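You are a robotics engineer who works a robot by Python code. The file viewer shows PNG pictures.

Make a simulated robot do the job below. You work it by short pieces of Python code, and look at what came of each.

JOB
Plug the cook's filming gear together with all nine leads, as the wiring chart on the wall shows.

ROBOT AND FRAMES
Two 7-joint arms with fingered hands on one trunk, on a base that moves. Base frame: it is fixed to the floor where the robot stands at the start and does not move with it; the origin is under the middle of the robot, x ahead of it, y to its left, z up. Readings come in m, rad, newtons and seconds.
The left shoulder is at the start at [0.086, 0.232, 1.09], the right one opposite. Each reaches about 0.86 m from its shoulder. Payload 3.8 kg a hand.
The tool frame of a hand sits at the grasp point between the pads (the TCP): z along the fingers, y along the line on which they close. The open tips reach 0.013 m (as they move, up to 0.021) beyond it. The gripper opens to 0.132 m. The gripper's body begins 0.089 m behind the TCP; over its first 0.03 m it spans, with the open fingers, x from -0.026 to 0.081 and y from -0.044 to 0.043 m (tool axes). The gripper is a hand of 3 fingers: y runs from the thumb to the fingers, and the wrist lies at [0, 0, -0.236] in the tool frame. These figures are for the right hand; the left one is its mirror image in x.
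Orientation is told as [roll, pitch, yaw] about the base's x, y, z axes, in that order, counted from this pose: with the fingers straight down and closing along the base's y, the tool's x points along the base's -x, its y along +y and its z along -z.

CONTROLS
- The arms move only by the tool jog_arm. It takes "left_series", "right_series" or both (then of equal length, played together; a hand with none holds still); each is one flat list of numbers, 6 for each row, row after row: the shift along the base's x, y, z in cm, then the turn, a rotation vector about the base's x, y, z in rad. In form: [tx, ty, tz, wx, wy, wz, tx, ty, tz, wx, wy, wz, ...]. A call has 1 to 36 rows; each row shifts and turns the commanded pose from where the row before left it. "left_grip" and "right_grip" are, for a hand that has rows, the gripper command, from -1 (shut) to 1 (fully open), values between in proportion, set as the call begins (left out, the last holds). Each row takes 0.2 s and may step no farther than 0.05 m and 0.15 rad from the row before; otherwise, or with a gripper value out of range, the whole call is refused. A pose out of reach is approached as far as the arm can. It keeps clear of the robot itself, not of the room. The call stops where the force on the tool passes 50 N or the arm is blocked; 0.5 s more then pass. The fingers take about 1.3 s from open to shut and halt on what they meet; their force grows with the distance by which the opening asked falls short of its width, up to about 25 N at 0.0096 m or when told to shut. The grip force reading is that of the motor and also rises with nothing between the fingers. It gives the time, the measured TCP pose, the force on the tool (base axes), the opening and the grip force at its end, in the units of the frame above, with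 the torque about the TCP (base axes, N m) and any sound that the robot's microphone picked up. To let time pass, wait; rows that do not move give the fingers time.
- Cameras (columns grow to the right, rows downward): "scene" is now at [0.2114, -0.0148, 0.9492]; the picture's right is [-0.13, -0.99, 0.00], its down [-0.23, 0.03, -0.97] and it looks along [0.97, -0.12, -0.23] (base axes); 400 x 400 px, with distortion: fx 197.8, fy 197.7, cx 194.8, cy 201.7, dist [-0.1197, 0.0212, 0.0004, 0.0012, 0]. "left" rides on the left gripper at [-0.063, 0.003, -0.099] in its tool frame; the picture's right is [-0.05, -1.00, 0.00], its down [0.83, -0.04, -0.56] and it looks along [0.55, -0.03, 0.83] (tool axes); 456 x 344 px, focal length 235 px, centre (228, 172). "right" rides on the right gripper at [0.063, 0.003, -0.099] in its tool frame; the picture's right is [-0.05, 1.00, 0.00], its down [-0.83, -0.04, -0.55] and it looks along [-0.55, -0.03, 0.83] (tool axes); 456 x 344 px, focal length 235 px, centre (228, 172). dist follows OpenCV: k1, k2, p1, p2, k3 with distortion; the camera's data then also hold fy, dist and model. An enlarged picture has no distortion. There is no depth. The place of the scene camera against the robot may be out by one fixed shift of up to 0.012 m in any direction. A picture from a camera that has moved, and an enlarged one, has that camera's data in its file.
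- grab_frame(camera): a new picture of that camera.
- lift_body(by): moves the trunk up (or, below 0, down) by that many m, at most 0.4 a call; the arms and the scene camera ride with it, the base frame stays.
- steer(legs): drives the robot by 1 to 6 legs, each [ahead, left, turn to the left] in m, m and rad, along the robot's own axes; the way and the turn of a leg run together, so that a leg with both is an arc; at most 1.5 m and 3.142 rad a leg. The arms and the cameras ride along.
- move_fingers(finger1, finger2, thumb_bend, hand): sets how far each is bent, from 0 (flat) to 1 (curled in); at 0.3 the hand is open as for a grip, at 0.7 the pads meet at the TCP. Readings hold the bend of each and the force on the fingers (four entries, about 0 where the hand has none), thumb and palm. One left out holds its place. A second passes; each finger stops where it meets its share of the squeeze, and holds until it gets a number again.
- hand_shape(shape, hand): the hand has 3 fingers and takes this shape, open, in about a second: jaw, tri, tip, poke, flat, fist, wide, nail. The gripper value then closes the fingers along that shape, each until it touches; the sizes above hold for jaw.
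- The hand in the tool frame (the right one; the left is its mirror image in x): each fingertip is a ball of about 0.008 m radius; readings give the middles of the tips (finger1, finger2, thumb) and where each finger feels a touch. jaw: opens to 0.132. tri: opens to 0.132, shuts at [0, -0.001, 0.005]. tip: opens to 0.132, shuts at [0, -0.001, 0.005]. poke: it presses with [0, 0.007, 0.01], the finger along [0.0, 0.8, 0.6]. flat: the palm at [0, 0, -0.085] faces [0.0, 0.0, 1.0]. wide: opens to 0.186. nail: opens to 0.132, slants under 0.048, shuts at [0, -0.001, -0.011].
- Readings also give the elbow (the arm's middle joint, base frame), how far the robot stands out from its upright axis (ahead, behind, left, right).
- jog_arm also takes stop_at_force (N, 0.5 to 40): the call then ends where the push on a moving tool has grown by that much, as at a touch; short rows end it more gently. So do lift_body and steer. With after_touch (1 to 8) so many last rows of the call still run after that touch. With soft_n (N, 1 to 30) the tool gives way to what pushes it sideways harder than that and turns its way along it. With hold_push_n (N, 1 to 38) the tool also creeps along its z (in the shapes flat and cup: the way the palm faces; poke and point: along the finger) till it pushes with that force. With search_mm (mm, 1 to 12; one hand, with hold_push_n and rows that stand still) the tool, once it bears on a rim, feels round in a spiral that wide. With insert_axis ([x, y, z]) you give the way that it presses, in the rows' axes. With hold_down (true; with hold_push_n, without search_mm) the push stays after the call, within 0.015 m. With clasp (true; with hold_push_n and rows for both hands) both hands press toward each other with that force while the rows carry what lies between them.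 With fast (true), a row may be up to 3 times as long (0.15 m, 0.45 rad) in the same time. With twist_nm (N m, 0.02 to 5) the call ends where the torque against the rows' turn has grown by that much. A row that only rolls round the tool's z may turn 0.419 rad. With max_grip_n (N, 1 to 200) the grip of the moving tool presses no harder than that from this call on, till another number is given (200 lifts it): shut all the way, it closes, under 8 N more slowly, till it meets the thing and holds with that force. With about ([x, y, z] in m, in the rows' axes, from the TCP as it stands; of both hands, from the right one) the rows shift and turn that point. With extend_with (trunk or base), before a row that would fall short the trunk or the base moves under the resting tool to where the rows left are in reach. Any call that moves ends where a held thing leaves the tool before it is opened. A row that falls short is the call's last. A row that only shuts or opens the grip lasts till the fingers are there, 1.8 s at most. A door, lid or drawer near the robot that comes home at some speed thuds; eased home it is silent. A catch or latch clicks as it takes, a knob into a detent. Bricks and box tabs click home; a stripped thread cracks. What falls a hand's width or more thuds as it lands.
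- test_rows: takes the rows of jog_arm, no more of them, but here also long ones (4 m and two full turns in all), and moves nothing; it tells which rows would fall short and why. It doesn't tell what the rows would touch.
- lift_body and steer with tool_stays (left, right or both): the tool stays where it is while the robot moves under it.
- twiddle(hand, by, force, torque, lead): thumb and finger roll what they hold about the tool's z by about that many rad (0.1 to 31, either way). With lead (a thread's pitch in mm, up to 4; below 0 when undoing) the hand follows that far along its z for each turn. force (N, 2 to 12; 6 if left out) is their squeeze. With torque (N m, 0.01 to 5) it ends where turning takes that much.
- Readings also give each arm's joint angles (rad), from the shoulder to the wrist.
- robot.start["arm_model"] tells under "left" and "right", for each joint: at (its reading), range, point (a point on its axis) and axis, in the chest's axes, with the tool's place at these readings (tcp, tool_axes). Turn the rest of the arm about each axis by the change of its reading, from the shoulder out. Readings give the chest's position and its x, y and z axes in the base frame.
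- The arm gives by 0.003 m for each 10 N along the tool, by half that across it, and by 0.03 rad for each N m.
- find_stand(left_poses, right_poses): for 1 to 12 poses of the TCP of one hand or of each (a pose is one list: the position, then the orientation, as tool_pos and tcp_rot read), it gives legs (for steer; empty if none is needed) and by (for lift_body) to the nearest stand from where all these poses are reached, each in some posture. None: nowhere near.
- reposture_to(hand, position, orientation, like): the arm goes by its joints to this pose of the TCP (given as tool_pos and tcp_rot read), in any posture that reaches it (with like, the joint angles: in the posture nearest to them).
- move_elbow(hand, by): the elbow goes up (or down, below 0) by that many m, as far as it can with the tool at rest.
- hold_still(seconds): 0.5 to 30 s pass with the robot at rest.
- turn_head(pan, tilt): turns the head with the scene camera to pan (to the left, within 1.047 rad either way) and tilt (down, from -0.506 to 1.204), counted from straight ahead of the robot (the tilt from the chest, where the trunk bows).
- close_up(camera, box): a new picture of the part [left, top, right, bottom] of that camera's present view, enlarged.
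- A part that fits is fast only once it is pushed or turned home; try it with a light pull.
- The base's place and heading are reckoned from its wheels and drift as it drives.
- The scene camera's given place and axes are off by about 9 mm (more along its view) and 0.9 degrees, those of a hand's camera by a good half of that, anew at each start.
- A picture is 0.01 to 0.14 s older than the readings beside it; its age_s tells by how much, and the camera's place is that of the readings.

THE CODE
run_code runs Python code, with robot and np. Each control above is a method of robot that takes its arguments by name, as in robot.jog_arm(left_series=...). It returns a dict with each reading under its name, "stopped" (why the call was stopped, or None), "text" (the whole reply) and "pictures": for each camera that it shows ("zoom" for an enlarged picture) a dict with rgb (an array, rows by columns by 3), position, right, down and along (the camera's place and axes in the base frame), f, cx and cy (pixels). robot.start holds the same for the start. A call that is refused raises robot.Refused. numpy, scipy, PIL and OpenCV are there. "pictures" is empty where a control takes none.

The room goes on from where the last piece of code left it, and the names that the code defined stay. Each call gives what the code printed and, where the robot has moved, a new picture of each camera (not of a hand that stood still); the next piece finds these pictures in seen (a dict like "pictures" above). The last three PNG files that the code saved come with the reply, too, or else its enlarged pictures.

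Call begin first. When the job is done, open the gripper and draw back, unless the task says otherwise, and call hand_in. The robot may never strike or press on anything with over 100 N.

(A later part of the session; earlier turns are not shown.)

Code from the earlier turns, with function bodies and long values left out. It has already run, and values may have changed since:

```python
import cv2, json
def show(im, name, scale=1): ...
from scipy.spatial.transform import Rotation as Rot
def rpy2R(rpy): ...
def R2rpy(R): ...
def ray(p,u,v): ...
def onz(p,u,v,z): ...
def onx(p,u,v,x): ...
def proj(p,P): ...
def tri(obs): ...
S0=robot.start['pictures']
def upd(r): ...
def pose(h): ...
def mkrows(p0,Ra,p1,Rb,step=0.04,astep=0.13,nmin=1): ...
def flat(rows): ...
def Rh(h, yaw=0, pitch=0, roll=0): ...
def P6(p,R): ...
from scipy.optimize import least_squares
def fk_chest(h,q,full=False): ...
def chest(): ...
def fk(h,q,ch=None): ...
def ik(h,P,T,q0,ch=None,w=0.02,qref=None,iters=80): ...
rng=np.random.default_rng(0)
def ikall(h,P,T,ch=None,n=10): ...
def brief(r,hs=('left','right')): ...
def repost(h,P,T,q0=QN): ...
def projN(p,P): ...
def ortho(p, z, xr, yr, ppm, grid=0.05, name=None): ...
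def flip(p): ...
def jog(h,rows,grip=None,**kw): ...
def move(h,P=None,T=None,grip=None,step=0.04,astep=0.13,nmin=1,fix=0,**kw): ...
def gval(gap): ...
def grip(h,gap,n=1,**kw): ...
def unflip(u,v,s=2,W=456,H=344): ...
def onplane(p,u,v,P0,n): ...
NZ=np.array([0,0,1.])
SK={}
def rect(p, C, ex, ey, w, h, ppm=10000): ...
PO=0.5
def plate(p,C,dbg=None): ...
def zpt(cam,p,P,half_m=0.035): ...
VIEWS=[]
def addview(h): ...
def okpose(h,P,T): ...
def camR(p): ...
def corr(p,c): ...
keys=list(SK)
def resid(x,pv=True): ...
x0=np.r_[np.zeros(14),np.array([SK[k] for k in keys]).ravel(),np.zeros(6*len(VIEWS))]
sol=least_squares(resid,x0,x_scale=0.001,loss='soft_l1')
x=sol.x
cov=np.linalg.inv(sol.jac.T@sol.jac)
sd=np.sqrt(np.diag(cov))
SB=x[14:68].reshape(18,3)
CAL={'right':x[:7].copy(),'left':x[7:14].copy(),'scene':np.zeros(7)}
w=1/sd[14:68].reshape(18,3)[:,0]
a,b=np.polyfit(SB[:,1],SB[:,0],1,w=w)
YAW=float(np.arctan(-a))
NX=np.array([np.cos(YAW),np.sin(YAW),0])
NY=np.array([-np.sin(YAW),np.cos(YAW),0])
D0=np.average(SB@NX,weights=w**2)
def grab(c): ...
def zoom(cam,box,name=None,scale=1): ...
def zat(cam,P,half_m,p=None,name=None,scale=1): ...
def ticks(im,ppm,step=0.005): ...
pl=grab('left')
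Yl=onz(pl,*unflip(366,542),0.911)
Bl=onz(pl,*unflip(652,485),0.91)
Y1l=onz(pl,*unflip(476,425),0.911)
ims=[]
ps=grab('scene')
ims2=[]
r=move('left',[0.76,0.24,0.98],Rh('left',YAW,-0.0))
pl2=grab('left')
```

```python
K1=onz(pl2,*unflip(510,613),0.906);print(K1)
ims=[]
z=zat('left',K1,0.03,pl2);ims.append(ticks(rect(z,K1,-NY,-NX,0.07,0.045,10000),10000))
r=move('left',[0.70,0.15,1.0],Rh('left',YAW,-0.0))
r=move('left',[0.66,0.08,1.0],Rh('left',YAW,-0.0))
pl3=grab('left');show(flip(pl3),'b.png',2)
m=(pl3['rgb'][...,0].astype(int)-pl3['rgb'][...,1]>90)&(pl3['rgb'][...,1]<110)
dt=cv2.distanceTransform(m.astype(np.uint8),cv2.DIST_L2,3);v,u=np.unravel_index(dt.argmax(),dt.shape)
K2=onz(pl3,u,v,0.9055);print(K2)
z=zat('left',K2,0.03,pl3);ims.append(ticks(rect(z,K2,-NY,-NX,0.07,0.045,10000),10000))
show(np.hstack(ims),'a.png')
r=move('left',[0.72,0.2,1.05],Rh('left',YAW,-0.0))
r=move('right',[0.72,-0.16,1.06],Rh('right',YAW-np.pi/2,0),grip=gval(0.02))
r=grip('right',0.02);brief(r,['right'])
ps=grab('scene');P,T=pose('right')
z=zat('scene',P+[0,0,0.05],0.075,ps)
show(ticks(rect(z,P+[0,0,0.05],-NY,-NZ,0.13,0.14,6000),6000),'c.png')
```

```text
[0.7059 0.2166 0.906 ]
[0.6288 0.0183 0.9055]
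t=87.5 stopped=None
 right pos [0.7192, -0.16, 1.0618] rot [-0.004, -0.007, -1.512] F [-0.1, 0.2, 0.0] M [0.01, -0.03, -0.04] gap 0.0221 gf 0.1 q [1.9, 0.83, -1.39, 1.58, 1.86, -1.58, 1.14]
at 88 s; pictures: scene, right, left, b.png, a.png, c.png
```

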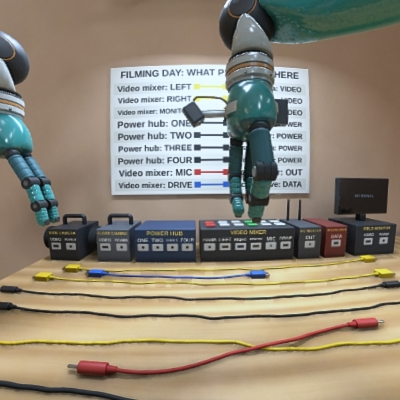

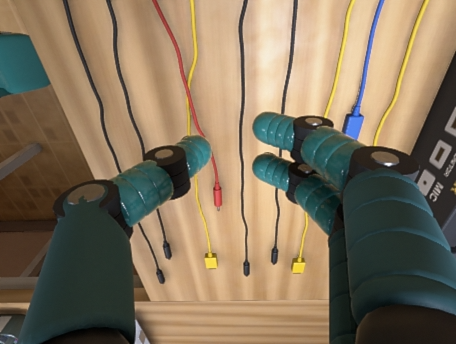

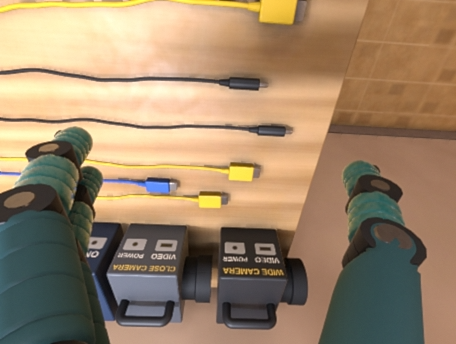

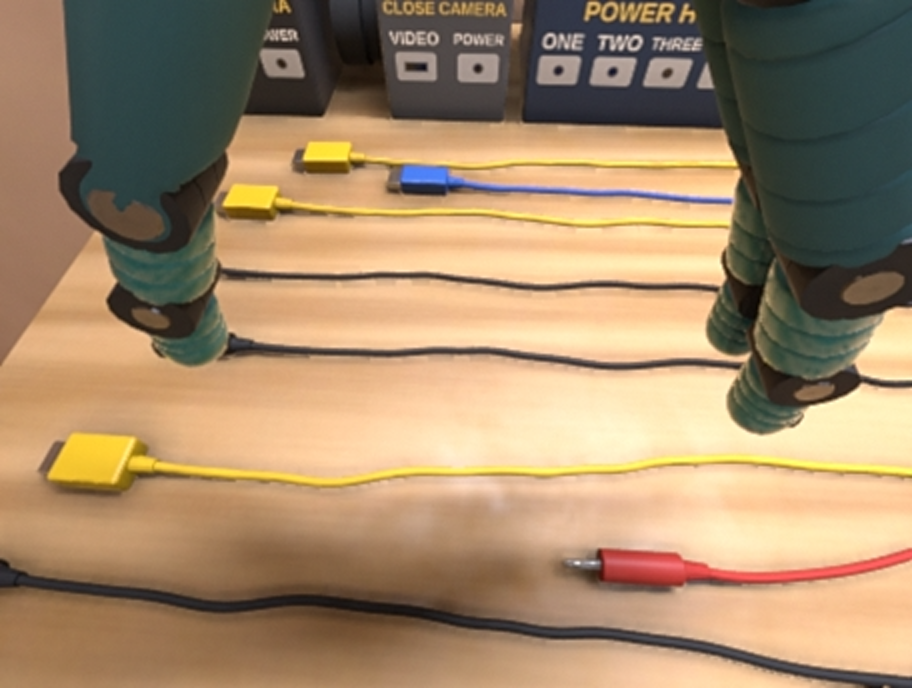

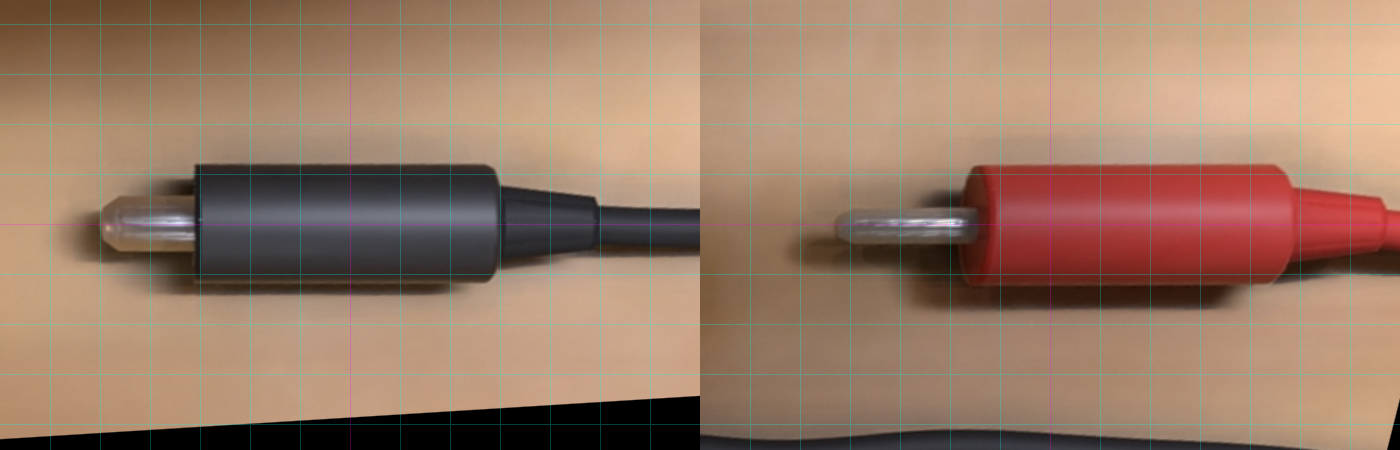

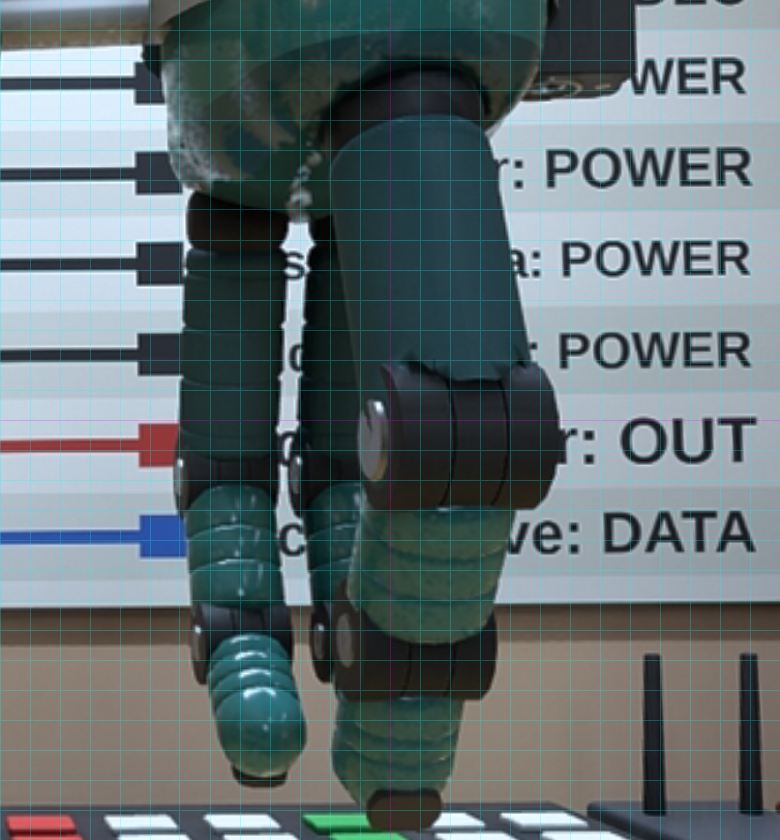

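```python
PL={'yellow':dict(W=0.021,H=0.011,tl=0.009,tw=0.014,th=0.0045,rd=False),
    'blue':dict(W=0.017,H=0.011,tl=0.010,tw=0.012,th=0.0045,rd=False),
    'black':dict(W=0.012,H=0.012,tl=0.0095,tw=0.0055,th=0.0055,rd=True),
    'red':dict(W=0.012,H=0.012,tl=0.014,tw=0.0035,th=0.0035,rd=True)}
def ring(x,r,n=24): a=np.arange(n)*2*np.pi/n;return np.stack([np.full(n,x),r*np.cos(a),r*np.sin(a)],1)
sph=rng.normal(size=(150,3));sph/=np.linalg.norm(sph,axis=1)[:,None];sph=np.vstack([sph,np.eye(3),-np.eye(3)])
def boxpts(c,hs,r):
    cs=np.array([[a,b,d] for a in(-1,1) for b in(-1,1) for d in(-1,1)])*(np.array(hs)-r)+c
    return (cs[:,None]+sph[None]*r).reshape(-1,3) if r>0 else cs
for k,d in PL.items():
    if d['rd']:
        d['body']=np.vstack([ring(0.015,0.006),ring(-0.0135,0.006),ring(-0.0146,0.0055),ring(-0.015,0.0045)])
        d['tip']=np.vstack([ring(0.015,d['tw']/2),ring(0.015+d['tl']-0.0015,d['tw']/2),ring(0.015+d['tl'],d['tw']/2-0.0012)])
        d['rel']=np.vstack([ring(-0.015,0.004),ring(-0.025,0.0027)])
    else:
        d['body']=boxpts(np.zeros(3),[0.015,d['W']/2,d['H']/2],0.0016)
        d['tip']=boxpts(np.array([0.015+d['tl']/2,0,0]),[d['tl']/2,d['tw']/2,d['th']/2],0)
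        d['rel']=np.vstack([ring(-0.015,0.0038),ring(-0.025,0.0027)])
def cmask(rgb,typ):
    a=cv2.GaussianBlur(rgb.astype(np.float32),(0,0),0.8)+1;R,G,B=a[...,0],a[...,1],a[...,2]
    teal=(G>R*1.18+2)&(G>B*0.82)
    if typ=='yellow':m=((G-(R+B)/2)/G>0.115)&(R>G*0.98)&(G>35)
    elif typ=='blue':m=(B>G*1.22+3)&(B>R*1.25)
    elif typ=='red':m=(R>G*1.55)&(B>G*0.78)&(R>45)
    else:m=(B>R*0.86)&(G<R*1.18+2)&(G<165)
    return m,teal
def hull(p,pts):
    u,v=projN(p,pts);uv=np.stack([u,v],1)-PO
    i=cv2.convexHull(uv.astype(np.float32),returnPoints=False)[:,0];return uv[i],pts[i],i
def sil(p,typ,C,R,n=140):
    d=PL[typ];out=[]
    hs={k:hull(p,d[k]@R.T+C) for k in('body','rel','tip')}
    for k,others,nn in(('body',['rel'],n),('rel',['body'],n//3)):
        uv,_,idx=hs[k];loc=d[k][idx];e=np.roll(uv,-1,0)-uv;L=np.linalg.norm(e,axis=1);cs=np.r_[0,np.cumsum(L)];cen=uv.mean(0)
        pxm=p['f']/((C-p['position'])@p['along'])
        for s in (np.arange(nn)+0.5)*cs[-1]/nn:
            j=np.searchsorted(cs,s)-1;t=(s-cs[j])/L[j];q=uv[j]+t*e[j];nr=np.array([e[j][1],-e[j][0]])/L[j]
            if nr@(q-cen)<0:nr=-nr
            X=loc[j]*(1-t)+loc[(j+1)%len(loc)]*t
            if k=='rel' and X[0]<-0.0243:continue
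            oo=others+(['tip'] if (typ=='black' and k=='body') else [])
            if any(cv2.pointPolygonTest(hs[o][0].astype(np.float32),(float(q[0]),float(q[1])),True)>-0.0008*pxm for o in oo):continue
            out.append((X,q,nr))
    return out,pxm
def fitplug(pics,typ,C,R,sig=(1,1,1e-5,1e-4,1e-4,1),rngs=(0.005,0.003,0.002,0.0012,0.0008,0.0008)):
    # sig: prior sd of shifts along plug x,y,z and turns about them
    C0,Rr0=np.array(C,float),R.copy();ms=[cmask(p['rgb'],typ) for p in pics];par=np.zeros(6)
    def PO_(par):return C0+Rr0@par[:3],Rr0@Rot.from_rotvec(par[3:]).as_matrix()
    for rg in rngs:
        C,R=PO_(par);data=[]
        for p,(m,teal) in zip(pics,ms):
            S,pxm=sil(p,typ,C,R);mf=cv2.GaussianBlur(m.astype(np.float32),(0,0),0.8);tf=teal.astype(np.float32)
            ts=np.arange(-rg*pxm-2,rg*pxm+2,0.5);Xs=[];Qs=[];Ns=[]
            for X,q,nr in S:
                pts=(q+ts[:,None]*nr).astype(np.float32)
                val=cv2.remap(mf,pts[None,:,0],pts[None,:,1],cv2.INTER_LINEAR)[0]
                ix=np.where((val[:-1]>=0.5)&(val[1:]<0.5))[0]
                if not len(ix):continue
                j=ix[np.argmin(np.abs(ts[ix]))];t=ts[j]+0.5*(val[j]-0.5)/(val[j]-val[j+1])
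                o=(q+(t+np.array([0,1,2,4,6,9]))[:,None]*nr).astype(np.float32)
                if cv2.remap(tf,o[None,:,0],o[None,:,1],cv2.INTER_LINEAR).max()>0.5:continue
                e_=q+t*nr
                if not(3<e_[0]<m.shape[1]-4 and 3<e_[1]<m.shape[0]-4):continue
                Xs.append(X);Qs.append(e_);Ns.append(nr)
            if Xs:data.append((p,np.array(Xs),np.array(Qs),np.array(Ns),pxm))
        def rs(par):
            C,R=PO_(par);o=[]
            for p,Xs,Qs,Ns,pxm in data:
                u,v=projN(p,Xs@R.T+C);o.append(((np.stack([u,v],1)-PO-Qs)*Ns).sum(1)/pxm/(rg/4))
            o=np.concatenate(o);return np.r_[o/np.sqrt(1+o**2/4)**0.5/3,par/np.array(sig)]
        par=least_squares(rs,par,x_scale=[1e-3]*3+[0.03]*3).x
    C,R=PO_(par);e=rs(par)[:-6]*3*rg/4
    return C,R,dict(n=len(e),rms=round(float(np.sqrt(np.mean(e**2)))*1000,2),par=par)
def overlay(p,typ,C,R,fl=True,s=2):
    im=cv2.resize(p['rgb'],None,fx=s,fy=s,interpolation=cv2.INTER_CUBIC)
    for k in('body','rel','tip'):
        uv=hull(p,PL[typ][k]@R.T+C)[0];cv2.polylines(im,[np.round(((uv+0.5)*s-0.5)*16).astype(np.int32)],True,(0,255,0),1,cv2.LINE_AA,4)
    return np.ascontiguousarray(im[::-1,::-1]) if fl else im
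def Rz(a): return Rot.from_euler('z',a).as_matrix()
ZT=0.900
def findplug(h,typ,xy,yaw,p=None,name='a.png'):
    p=p or grab(h);C=np.array([xy[0],xy[1],ZT+PL[typ]['H']/2])
    # coarse: thickest blob of that colour near the guess
    im=rect(p,C+[0,0,0.002],-NY,-NX,0.07,0.07,3000);m,_=cmask(im,typ)
    k=np.zeros((121,121),np.float32);a=yaw-YAW
    bx=np.array([[s*0.015,t*PL[typ]['W']/2] for s,t in((1,1),(1,-1),(-1,-1),(-1,1))])@np.array([[np.cos(a),np.sin(a)],[-np.sin(a),np.cos(a)]])
    cv2.fillConvexPoly(k,np.round(60-bx[:,::-1]*3000).astype(np.int32),1)
    sc=cv2.filter2D(m.astype(np.float32),-1,k/k.sum(),borderType=cv2.BORDER_CONSTANT);vv,uu=np.where(sc>=sc.max()*0.98)
    C=C-NY*(uu.mean()-104.5)/3000-NX*(vv.mean()-104.5)/3000
    z=zat(h,C,0.033,p)
    C,R,inf=fitplug([z],typ,C,Rz(yaw))
    if name:show(overlay(z,typ,C,R),name)
    yaw=float(np.arctan2(R[1,0],R[0,0]));print('plug',typ,C,'yaw %.3f'%yaw,'score %.2f'%sc.max(),inf['n'],inf['rms'])
    return C,yaw
r=upd(robot.steer(legs=[[0.07,-0.03,0.019]]));print(r['robot x, y, heading'],r['stopped'])
r=move('right',[0.865,-0.2,1.0],Rh('right',YAW-np.pi/2,0),grip=gval(0.034))
brief(r)
```

```text
[0.3157, -0.1337, 0.07] None
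t=90.2 stopped=None
 left pos [0.7857, 0.1853, 1.05] rot [-0.001, 0.001, -3.057] F [0.1, -0.8, -0.1] M [0.01, 0.01, 0.02] gap 0.1319 gf 0.1 q [1.54, 1.22, -1.06, 1.62, 1.7, -1.74, -0.79]
 right pos [0.8674, -0.1988, 1.0008] rot [-0.006, 0.006, -1.499] F [-1.0, -0.6, -0.1] M [0.04, -0.01, 0.03] gap 0.0352 gf 0.1 q [1.78, 0.74, -1.42, 1.29, 1.77, -1.52, 0.91]
at 90 s; pictures: scene, right, left
```

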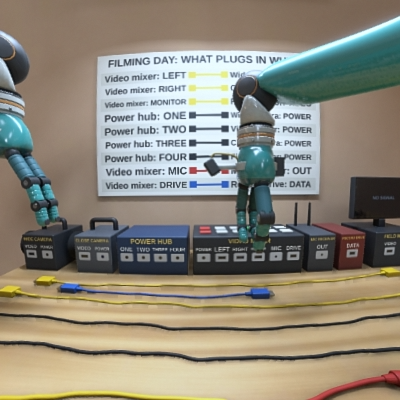

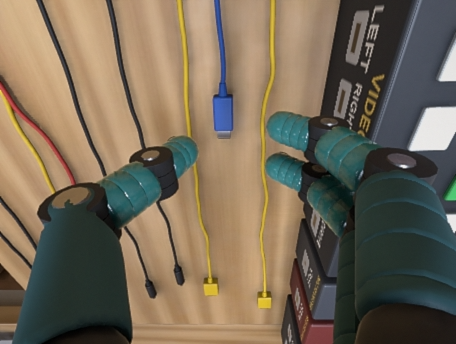

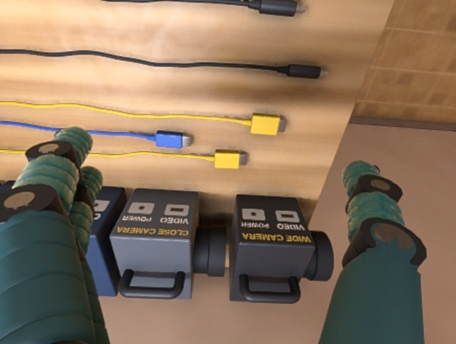

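```python
C,yw=findplug('right','blue',[0.865,-0.205],YAW-np.pi/2,name='a.png')
d=np.array([np.cos(yw),np.sin(yw),0])
r=move('right',C-d*0.004+[0,0,0.035],Rh('right',yw,0),fix=1)
brief(r,['right']);print(r['right_fingertips'])
C,yw=findplug('right','blue',C,yw,name='b.png')
```

```text
plug blue [ 0.859  -0.2093  0.9055] yaw -1.526 score 0.95 136 0.13
t=91.4 stopped=None
 right pos [0.8592, -0.2055, 0.9408] rot [0.005, 0.001, -1.53] F [0.7, -0.4, 0.1] M [0.0, 0.01, -0.01] gap 0.0354 gf 0.1 q [1.7, 0.75, -1.47, 1.36, 1.7, -1.41, 0.98]
[[0.0125, 0.0243, 0.0049], [-0.0121, 0.0248, 0.0047], [-0.0004, -0.0256, 0.0041]]
plug blue [ 0.8575 -0.2098  0.9055] yaw -1.524 score 0.96 137 0.18
at 91 s; pictures: scene, right, a.png, b.png
```

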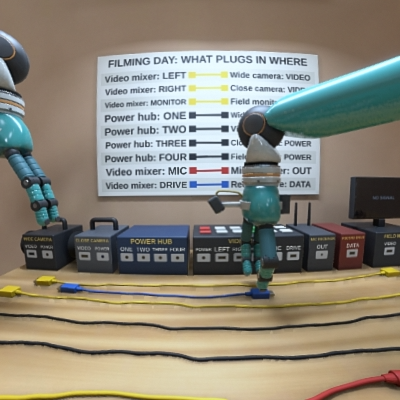

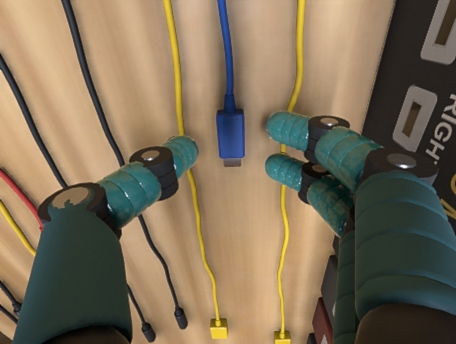

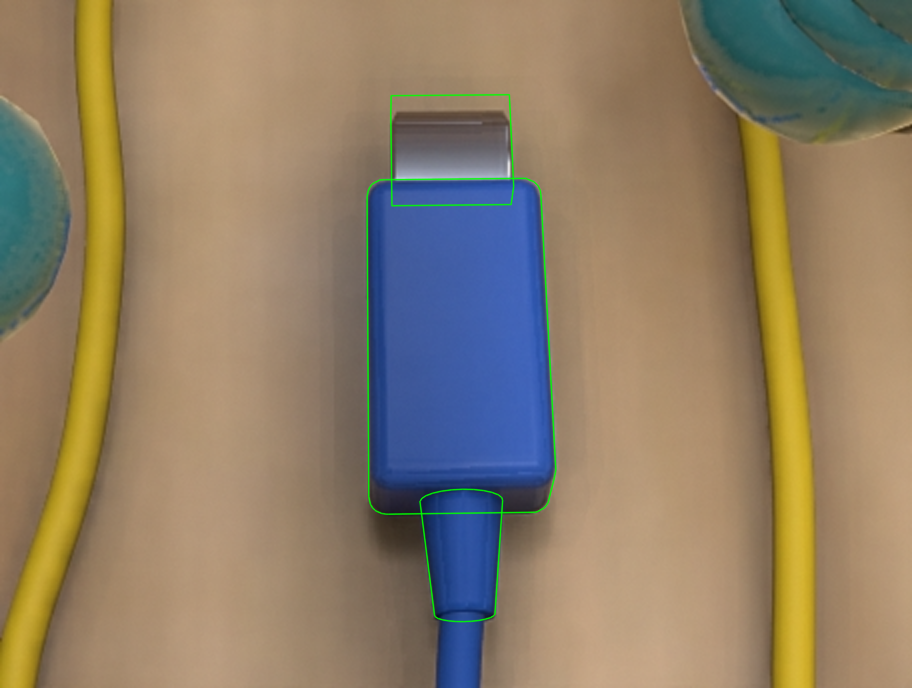

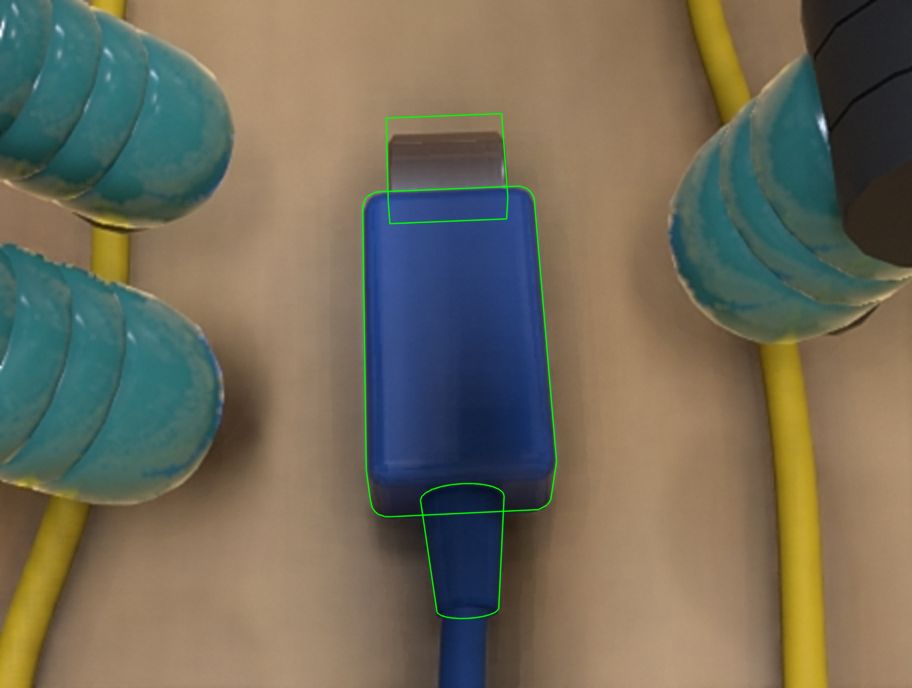

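```python
r=robot.grab_frame(camera='right');print([k for k in r][:8]);print(r['text'][:300])
d=np.array([np.cos(yw),np.sin(yw),0])
G=C-d*0.0055
r=move('right',[G[0],G[1],0.925],Rh('right',yw,0),grip=gval(0.028),fix=1);brief(r,['right'])
r=jog('right',[[0,0,-0.2,0,0,0]]*9,stop_at_force=2.5);print(r['text'])
```

```text
['stopped', 'text', 'taken', 'pictures']
taken
t=92.6 stopped=None
 right pos [0.8595, -0.2041, 0.9249] rot [-0.004, 0.002, -1.522] F [0.2, 0.3, -0.5] M [0.01, 0.02, 0.02] gap 0.0269 gf 0.0 q [1.68, 0.74, -1.48, 1.35, 1.69, -1.4, 0.97]
time_s: 94.4
left_tool_pos: [0.7859, 0.1852, 1.0504]
left_tcp_rot: [0.001, -0.001, -3.057]
left_force: [0.0, 0.4, -0.1]
left_moment: [0.02, 0.0, 0.0]
left_finger_gap: 0.1319
left_gripper_force: 0.0
left_shape: jaw
left_bend: [0.3, 0.3, 0.3]
left_finger forces: [0.0, 0.0, 0.0, 0.0, 0.0, 0.1]
left_fingertips: [[-0.0116, 0.074, 0.0052], [0.0119, 0.0738, 0.0058], [-0.0003, -0.0748, 0.0038]]
left_joint angles: [1.536, 1.216, -1.059, 1.621, 1.696, -1.738, -0.791]
left_elbow: [0.5431, 0.3502, 1.2311]
right_tool_pos: [0.8584, -0.2035, 0.914]
right_tcp_rot: [-0.004, 0.002, -1.522]
right_force: [-0.1, -0.1, 1.7]
right_moment: [-0.01, 0.0, 0.03]
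right_finger_gap: 0.027
right_gripper_force: 0.0
right_shape: jaw
right_bend: [0.62, 0.62, 0.62]
right_finger forces: [0.3, 0.3, 0.0, 0.0, 0.0, 0.0]
right_fingertips: [[0.0124, 0.0212, 0.0054], [-0.0118, 0.0225, 0.0047], [0.0, -0.0234, 0.0043]]
right_joint angles: [1.66, 0.73, -1.478, 1.347, 1.679, -1.382, 0.969]
right_elbow: [0.6798, -0.4376, 1.2029]
right joints allow a turn about the tool's z of: [2.094, -3.84]
trunk travel left (down, up): [-0.474, 0.007]
robot x, y, heading: [0.316, -0.1337, 0.07]
stands out: [0.596, 0.28, 0.532, 0.404]
chest position: [0.3049, -0.1324, 1.178]
chest axes: [[0.9851, 0.0702, -0.1571], [-0.071, 0.9975, 0.0], [0.1567, 0.0112, 0.9876]]
head pan, tilt: [-0.002, 0.101]
stopped in row 6 (right hand): the force on the tool changed by as much as was asked; the commanded pose now lies on the row's line, as far along as the tool got
at 94 s; pictures: scene, right
```

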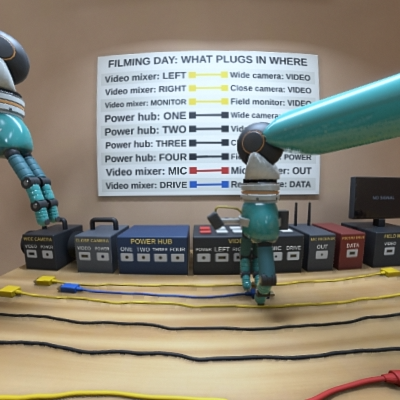

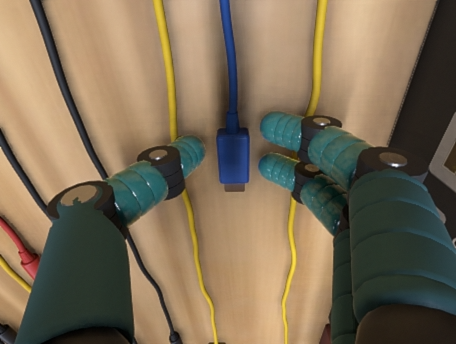

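```python
HE={}
for h in ['right','left']:
    # nominal hand-eye from the start (pictures and readings simultaneous)
    P=np.array(robot.start[h+'_tool_pos']);T=rpy2R(robot.start[h+'_tcp_rot']);p=S0[h]
    HE[h]=(T.T@(p['position']-P),T.T@camR(p));print(h,HE[h][0],Rot.from_matrix(HE[h][1]).as_rotvec())
def toolfrom(h,p):
    # tool pose that goes with a corrected picture
    c=CAL[h];Rn=camR(p)@Rot.from_rotvec(c[3:6]).as_matrix().T;pn=p['position']-Rn@c[:3]
    T=Rn@HE[h][1].T;return pn-T@HE[h][0],T
def fing(r,h): print(' gap',r[h+'_finger_gap'],'gf',r[h+'_gripper_force'],'ff',r[h+'_finger forces'],'tips',r[h+'_fingertips'],'F',r[h+'_force'])
def extra(r):
    ls=r['text'].split('\n');i=[k for k,l in enumerate(ls) if l.startswith('head pan')]
    ex=ls[i[0]+1:] if i else []
    ex+=[l for l in ls if 'sound' in l or 'click' in l or 'thud' in l]
    if ex:print(' >>',' | '.join(dict.fromkeys(ex)))
r=jog('right',[[0,0,0.04,0,0,0]])
r=grip('right',0);fing(r,'right');extra(r)
r=jog('right',[[0,0,0.5,0,0,0]]*6);fing(r,'right');extra(r)
INH={}
def inhand(h,typ,name='a.png',guess=None,sig=(0.004,0.003,0.0004,0.03,0.03,0.2)):
    p=grab(h);P,T=toolfrom(h,p);s=-1 if h=='right' else 1
    if guess is None:
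        c=np.array([s*0.0055,0,0.0143-PL[typ]['H']/2]);Rl=np.array([[s,0,0],[0,-s,0],[0,0,-1.]]).T
    else:c,Rl=guess
    z=zat(h,P+T@c,0.03,p)
    C,R,inf=fitplug([z],typ,P+T@c,T@Rl,sig=sig,rngs=(0.004,0.003,0.002,0.0012,0.0008,0.0008))
    INH[h]=(typ,T.T@(C-P),T.T@R)
    R00=np.array([[s,0,0],[0,-s,0],[0,0,-1.]]).T
    print('in hand',typ,INH[h][1],'roll,pitch,yaw',Rot.from_matrix(R00.T@INH[h][2]).as_rotvec(),inf['n'],inf['rms'])
    if name:show(overlay(z,typ,C,R),name)
inhand('right','blue',sig=(0.004,0.003,0.003,0.1,0.1,0.2))
inhand('right','blue')
ps=grab('scene');zat('scene',pose('right')[0],0.04,ps,'b.png',2)
```

```text
right [ 0.0621  0.0033 -0.1001] [-0.4521 -0.4735  1.5703]
left [-0.0615  0.0046 -0.1001] [-0.4538  0.4776 -1.5702]
 gap 0.012 gf 24.7 ff [11.2, 12.3, 0.0, 0.1, 22.3, 0.0] tips [[0.012, 0.0117, 0.0039], [-0.0127, 0.0149, 0.005], [0.0002, -0.0124, 0.0029]] F [0.4, -0.3, 0.9]
 gap 0.0117 gf 24.6 ff [11.1, 12.2, 0.1, 0.0, 22.3, 0.1] tips [[0.012, 0.0117, 0.0039], [-0.0127, 0.0149, 0.005], [0.0002, -0.0124, 0.0029]] F [-0.2, -0.4, -0.5]
in hand blue [-0.0092  0.0003  0.0084] roll,pitch,yaw [-0.0031  0.0032 -0.1315] 72 0.19
in hand blue [-0.0095  0.0003  0.0088] roll,pitch,yaw [-0.0024  0.0007 -0.1311] 70 0.19
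at 98 s; pictures: scene, right, a.png, b.png
```

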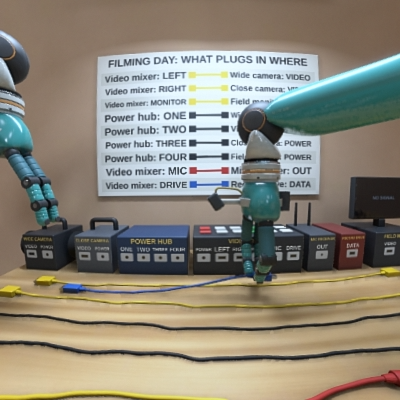

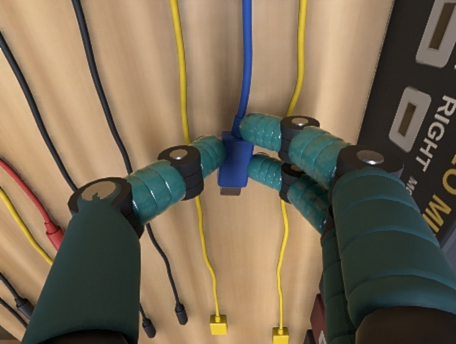

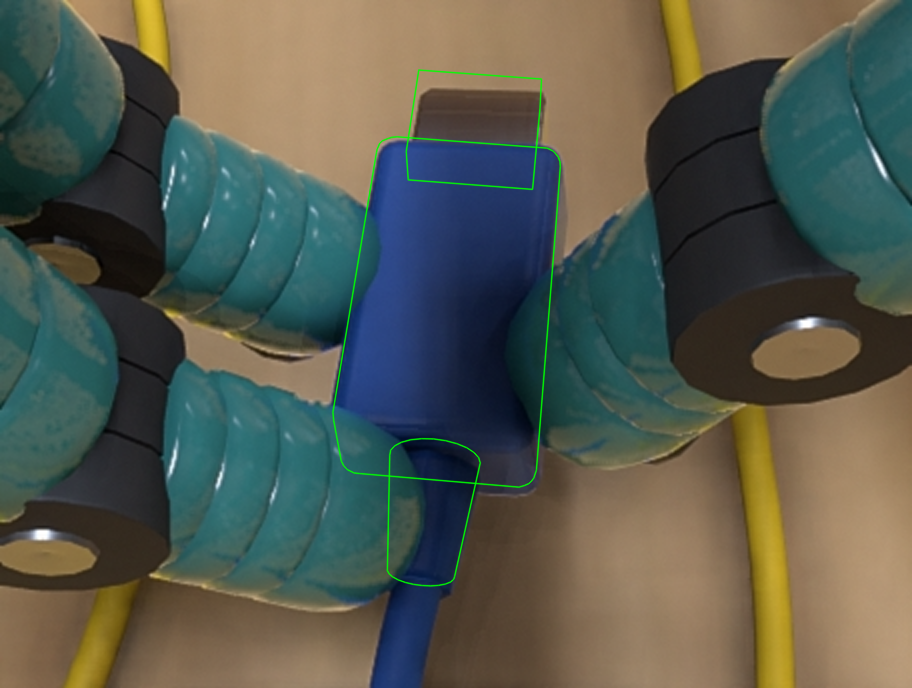

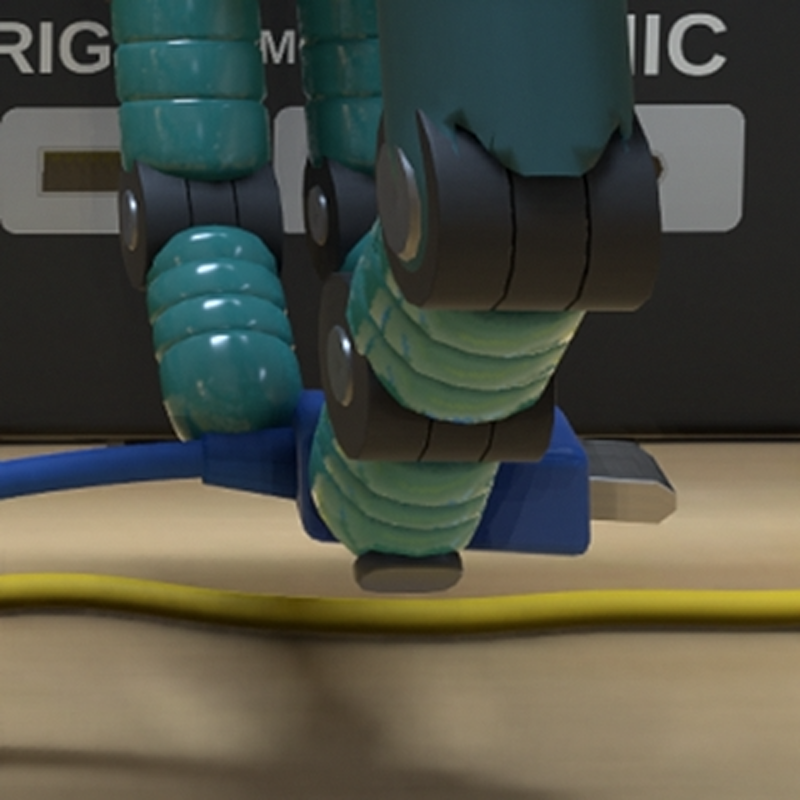

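```python
def scene_obs():
    p=robot.grab_frame(camera='scene')['pictures']['scene'];out=[]
    for grp in (['WV','WP','CV','CP'],['H1','H2','H3','H4'],['MP','ML','MR','MM','MC','MD'],['RO','DD'],['FV','FP']):
        c=np.mean([SK[k] for k in grp],0);u,v=proj(p,c)
        if not 10<u<390:continue
        u=np.clip(u,55,345)
        z=robot.close_up(camera='scene',box=[int(u-55),int(v-55),int(u+55),int(v+55)])['pictures']['zoom']
        zc=corr(z,CAL['scene'])
        for k in grp:
            d=plate(zc,SK[k])
            if d is not None and np.linalg.norm(d[0]-SK[k])<0.016:out.append((k,z,proj(zc,d[0])))
    return out
so=scene_obs();print([o[0] for o in so])
def rs(c):
    o=[(proj(corr(z,c),SK[k])-uv)/z['f']/0.001 for k,z,uv in so]
    return np.r_[np.concatenate(o),c[:3]/0.008,c[3:6]/0.012]
s=least_squares(rs,np.zeros(6),x_scale=0.001,loss='soft_l1');print(s.x,np.round(s.fun,1))
CAL['scene']=np.r_[s.x,0]
for d in PL.values():
    if not d['rd']:
        L=0.009;d['tl']=L
        d['tip']=np.vstack([boxpts(np.array([0.015+(L-0.0015)/2,0,0]),[(L-0.0015)/2,d['tw']/2,d['th']/2],0),boxpts(np.array([0.015+L,0,0]),[0,d['tw']/2-0.001,d['th']/2-0.001],0)])
p=grab('right');P,T=toolfrom('right',p);typ,c,Rl=INH['right']
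z1=zat('right',P+T@c,0.03,p);z2=zat('scene',P+T@c,0.035)
C2,R2,inf=fitplug([z2],'blue',P+T@c,T@Rl,sig=(0.005,0.0005,0.005,0.05,0.1,0.01),rngs=(0.006,0.004,0.003,0.002,0.001,0.001));print(inf)
show(overlay(z2,'blue',C2,R2,False),'a.png')
```

```text
['WV', 'WP', 'CV', 'CP', 'H1', 'H2', 'H3', 'H4', 'MP', 'ML', 'MD', 'RO', 'DD']
[ 0.01   -0.001   0.003   0.0017 -0.0106  0.0086] [ 0.2  0.   0.  -0.1 -0.1  0.1 -0.2 -0.1 -0.1  0.  -0.4  0.1 -0.2 -0.3  0.2 -0.2  0.3 -0.1  0.5  0.2  0.2  0.2  0.1  0.  -0.4 -0.1  1.3 -0.1  0.4  0.1 -0.9
  0.7]
{'n': 69, 'rms': 0.23, 'par': array([-0.001 ,  0.0001,  0.0047, -0.0312, -0.023 , -0.0006])}
at 98 s; pictures: a.png
```

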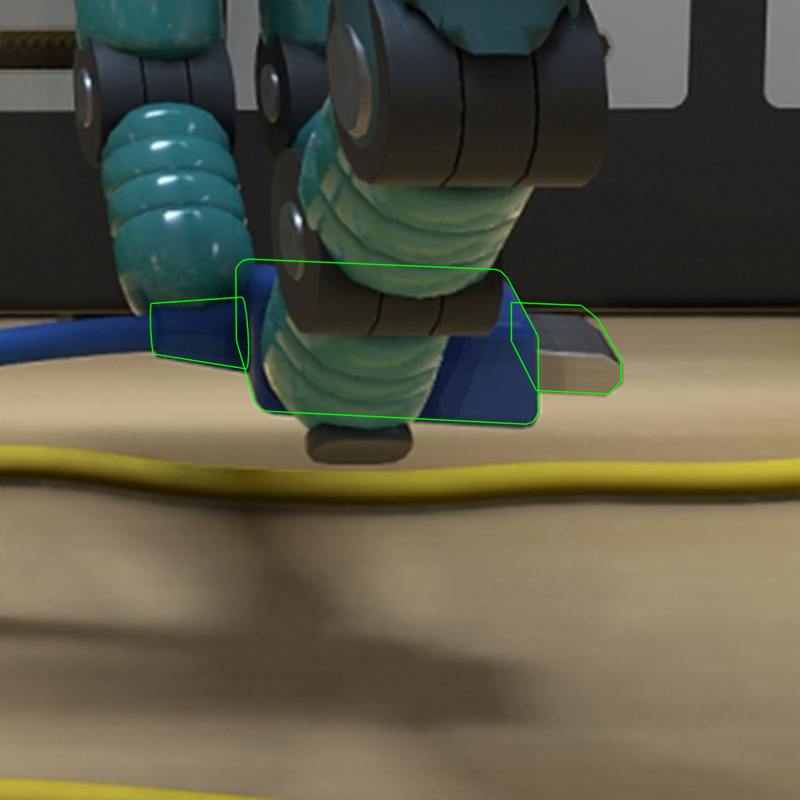

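```python
def Rplug(h,yaw=None,lev=True):
    # hand orientation that points the held plug along yaw, level
    typ,c,Rl=INH[h];return Rz(YAW if yaw is None else yaw)@Rl.T
def tiplocal(h):
    typ,c,Rl=INH[h];return c+Rl[:,0]*(0.015+PL[typ]['tl'])
r=move('right',[0.86,-0.42,0.96],step=0.02)
T=Rplug('right');Pp=SK['DD']-NX*0.03-T@tiplocal('right')
r=move('right',[0.865,Pp[1],0.96],T,step=0.02,astep=0.1)
r=move('right',Pp,T,step=0.02);brief(r,['right']);fing(r,'right')
p=grab('right');show(flip(p),'a.png',2)
```

```text
t=105.3 stopped=None
 right pos [0.8936, -0.4474, 0.9486] rot [0.003, -0.006, 0.205] F [-0.2, 0.2, 0.0] M [0.01, -0.02, 0.0] gap 0.0117 gf 25.0 q [1.52, 1.16, -1.36, 1.27, 1.7, -1.45, -1.27]
 gap 0.0117 gf 25.0 ff [11.2, 12.3, 0.1, 0.0, 22.2, 0.1] tips [[0.012, 0.0117, 0.0039], [-0.0127, 0.0149, 0.005], [0.0002, -0.0124, 0.0029]] F [-0.2, 0.2, 0.0]
at 105 s; pictures: scene, right, a.png
```

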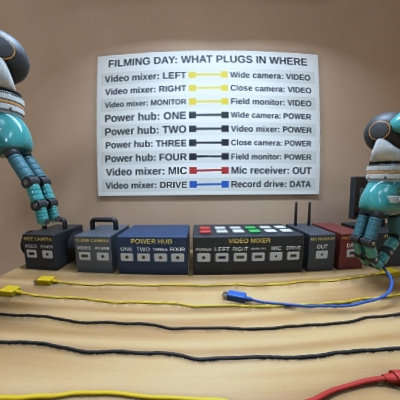

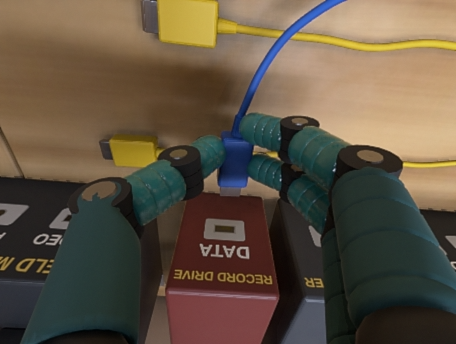

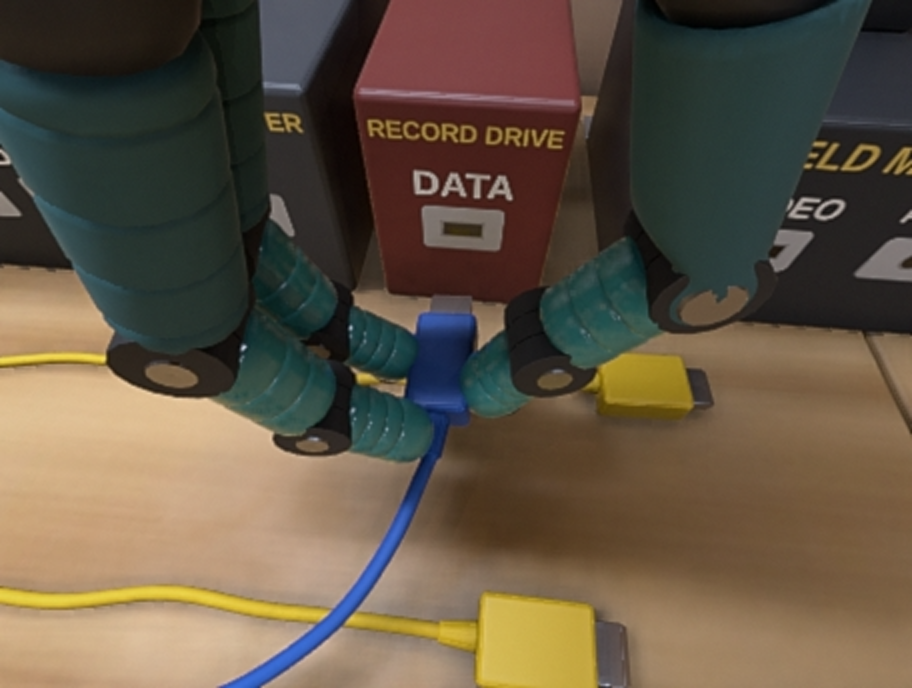

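```python
ZS=0.9403
def seesock(h,k,p=None,update=True):
    p=p or grab(h);z=zat(h,SK[k],0.03,p);dbg=[]
    d=plate(z,SK[k],dbg)
    if d is None: print('socket not seen',k);show(dbg[0],'c.png');return None,z
    S=onz(z,*proj(z,d[0]),ZS)
    d2=plate(z,S)
    print('socket',k,S,'shift (n,t) mm',np.round(np.array([(S-SK[k])@NX,(S-SK[k])@NY])*1000,1),'size',None if d2 is None else np.round(np.array(d2[1:])*1000,1))
    if update:SK[k]=S
    return S,z
def tipnow(h,p):
    P,T=toolfrom(h,p);return P+T@tiplocal(h),T@INH[h][2]
def gf(v): return np.round(np.array([np.dot(v,NX),np.dot(v,NY),v[2]])*1000,1)
def gfN(v): return np.round(gf(v)/1000,1)
def shift(h,d,w=(0,0,0),n=None,settle=1,**kw):
    d=np.asarray(d,float);w=np.asarray(w,float)
    n=n or int(max(1,np.ceil(np.linalg.norm(d)/0.01),np.ceil(np.linalg.norm(w)/0.06)))
    return jog(h,[list(d*100/n)+list(w/n)]*n+[[0]*6]*settle,**kw)
def align(h,k,gap,see=True,off=(0,0)):
    p=grab(h)
    if see:seesock(h,k,p)
    P,T=toolfrom(h,p);Tn=Rplug(h);Pn=SK[k]-NX*gap+NY*off[0]+NZ*off[1]-Tn@tiplocal(h)
    r=shift(h,Pn-P,Rot.from_matrix(Tn@T.T).as_rotvec())
    p=grab(h);tp,Rp=tipnow(h,p);print('tip-socket',gf(tp-SK[k]),'ang',Rot.from_matrix(Rz(-YAW)@Rp).as_rotvec())
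    return r
inhand('right','blue',guess=INH['right'][1:],name='b.png')
align('right','DD',0.012)
align('right','DD',0.004)
p=grab('right');z=zat('right',SK['DD']-NX*0.01,0.022,p,'a.png',2)
z=zat('scene',SK['DD']-NX*0.015,0.04,None,'c.png',2)
```

```text
in hand blue [-0.0095  0.0002  0.0087] roll,pitch,yaw [-0.0275 -0.0168 -0.1314] 78 0.22
socket DD [ 0.9574 -0.4399  0.9403] shift (n,t) mm [-0.9  0.1] size [27.2 18.2]
tip-socket [-10.9  -1.3  -1. ] ang [-0.007  -0.0016 -0.0064]
socket DD [ 0.9576 -0.4412  0.9403] shift (n,t) mm [ 0.2 -1.3] size [27. 18.]
tip-socket [-3.3  0.7 -0. ] ang [0.0032 0.0005 0.0045]
at 107 s; pictures: scene, right, b.png, a.png, c.png
```

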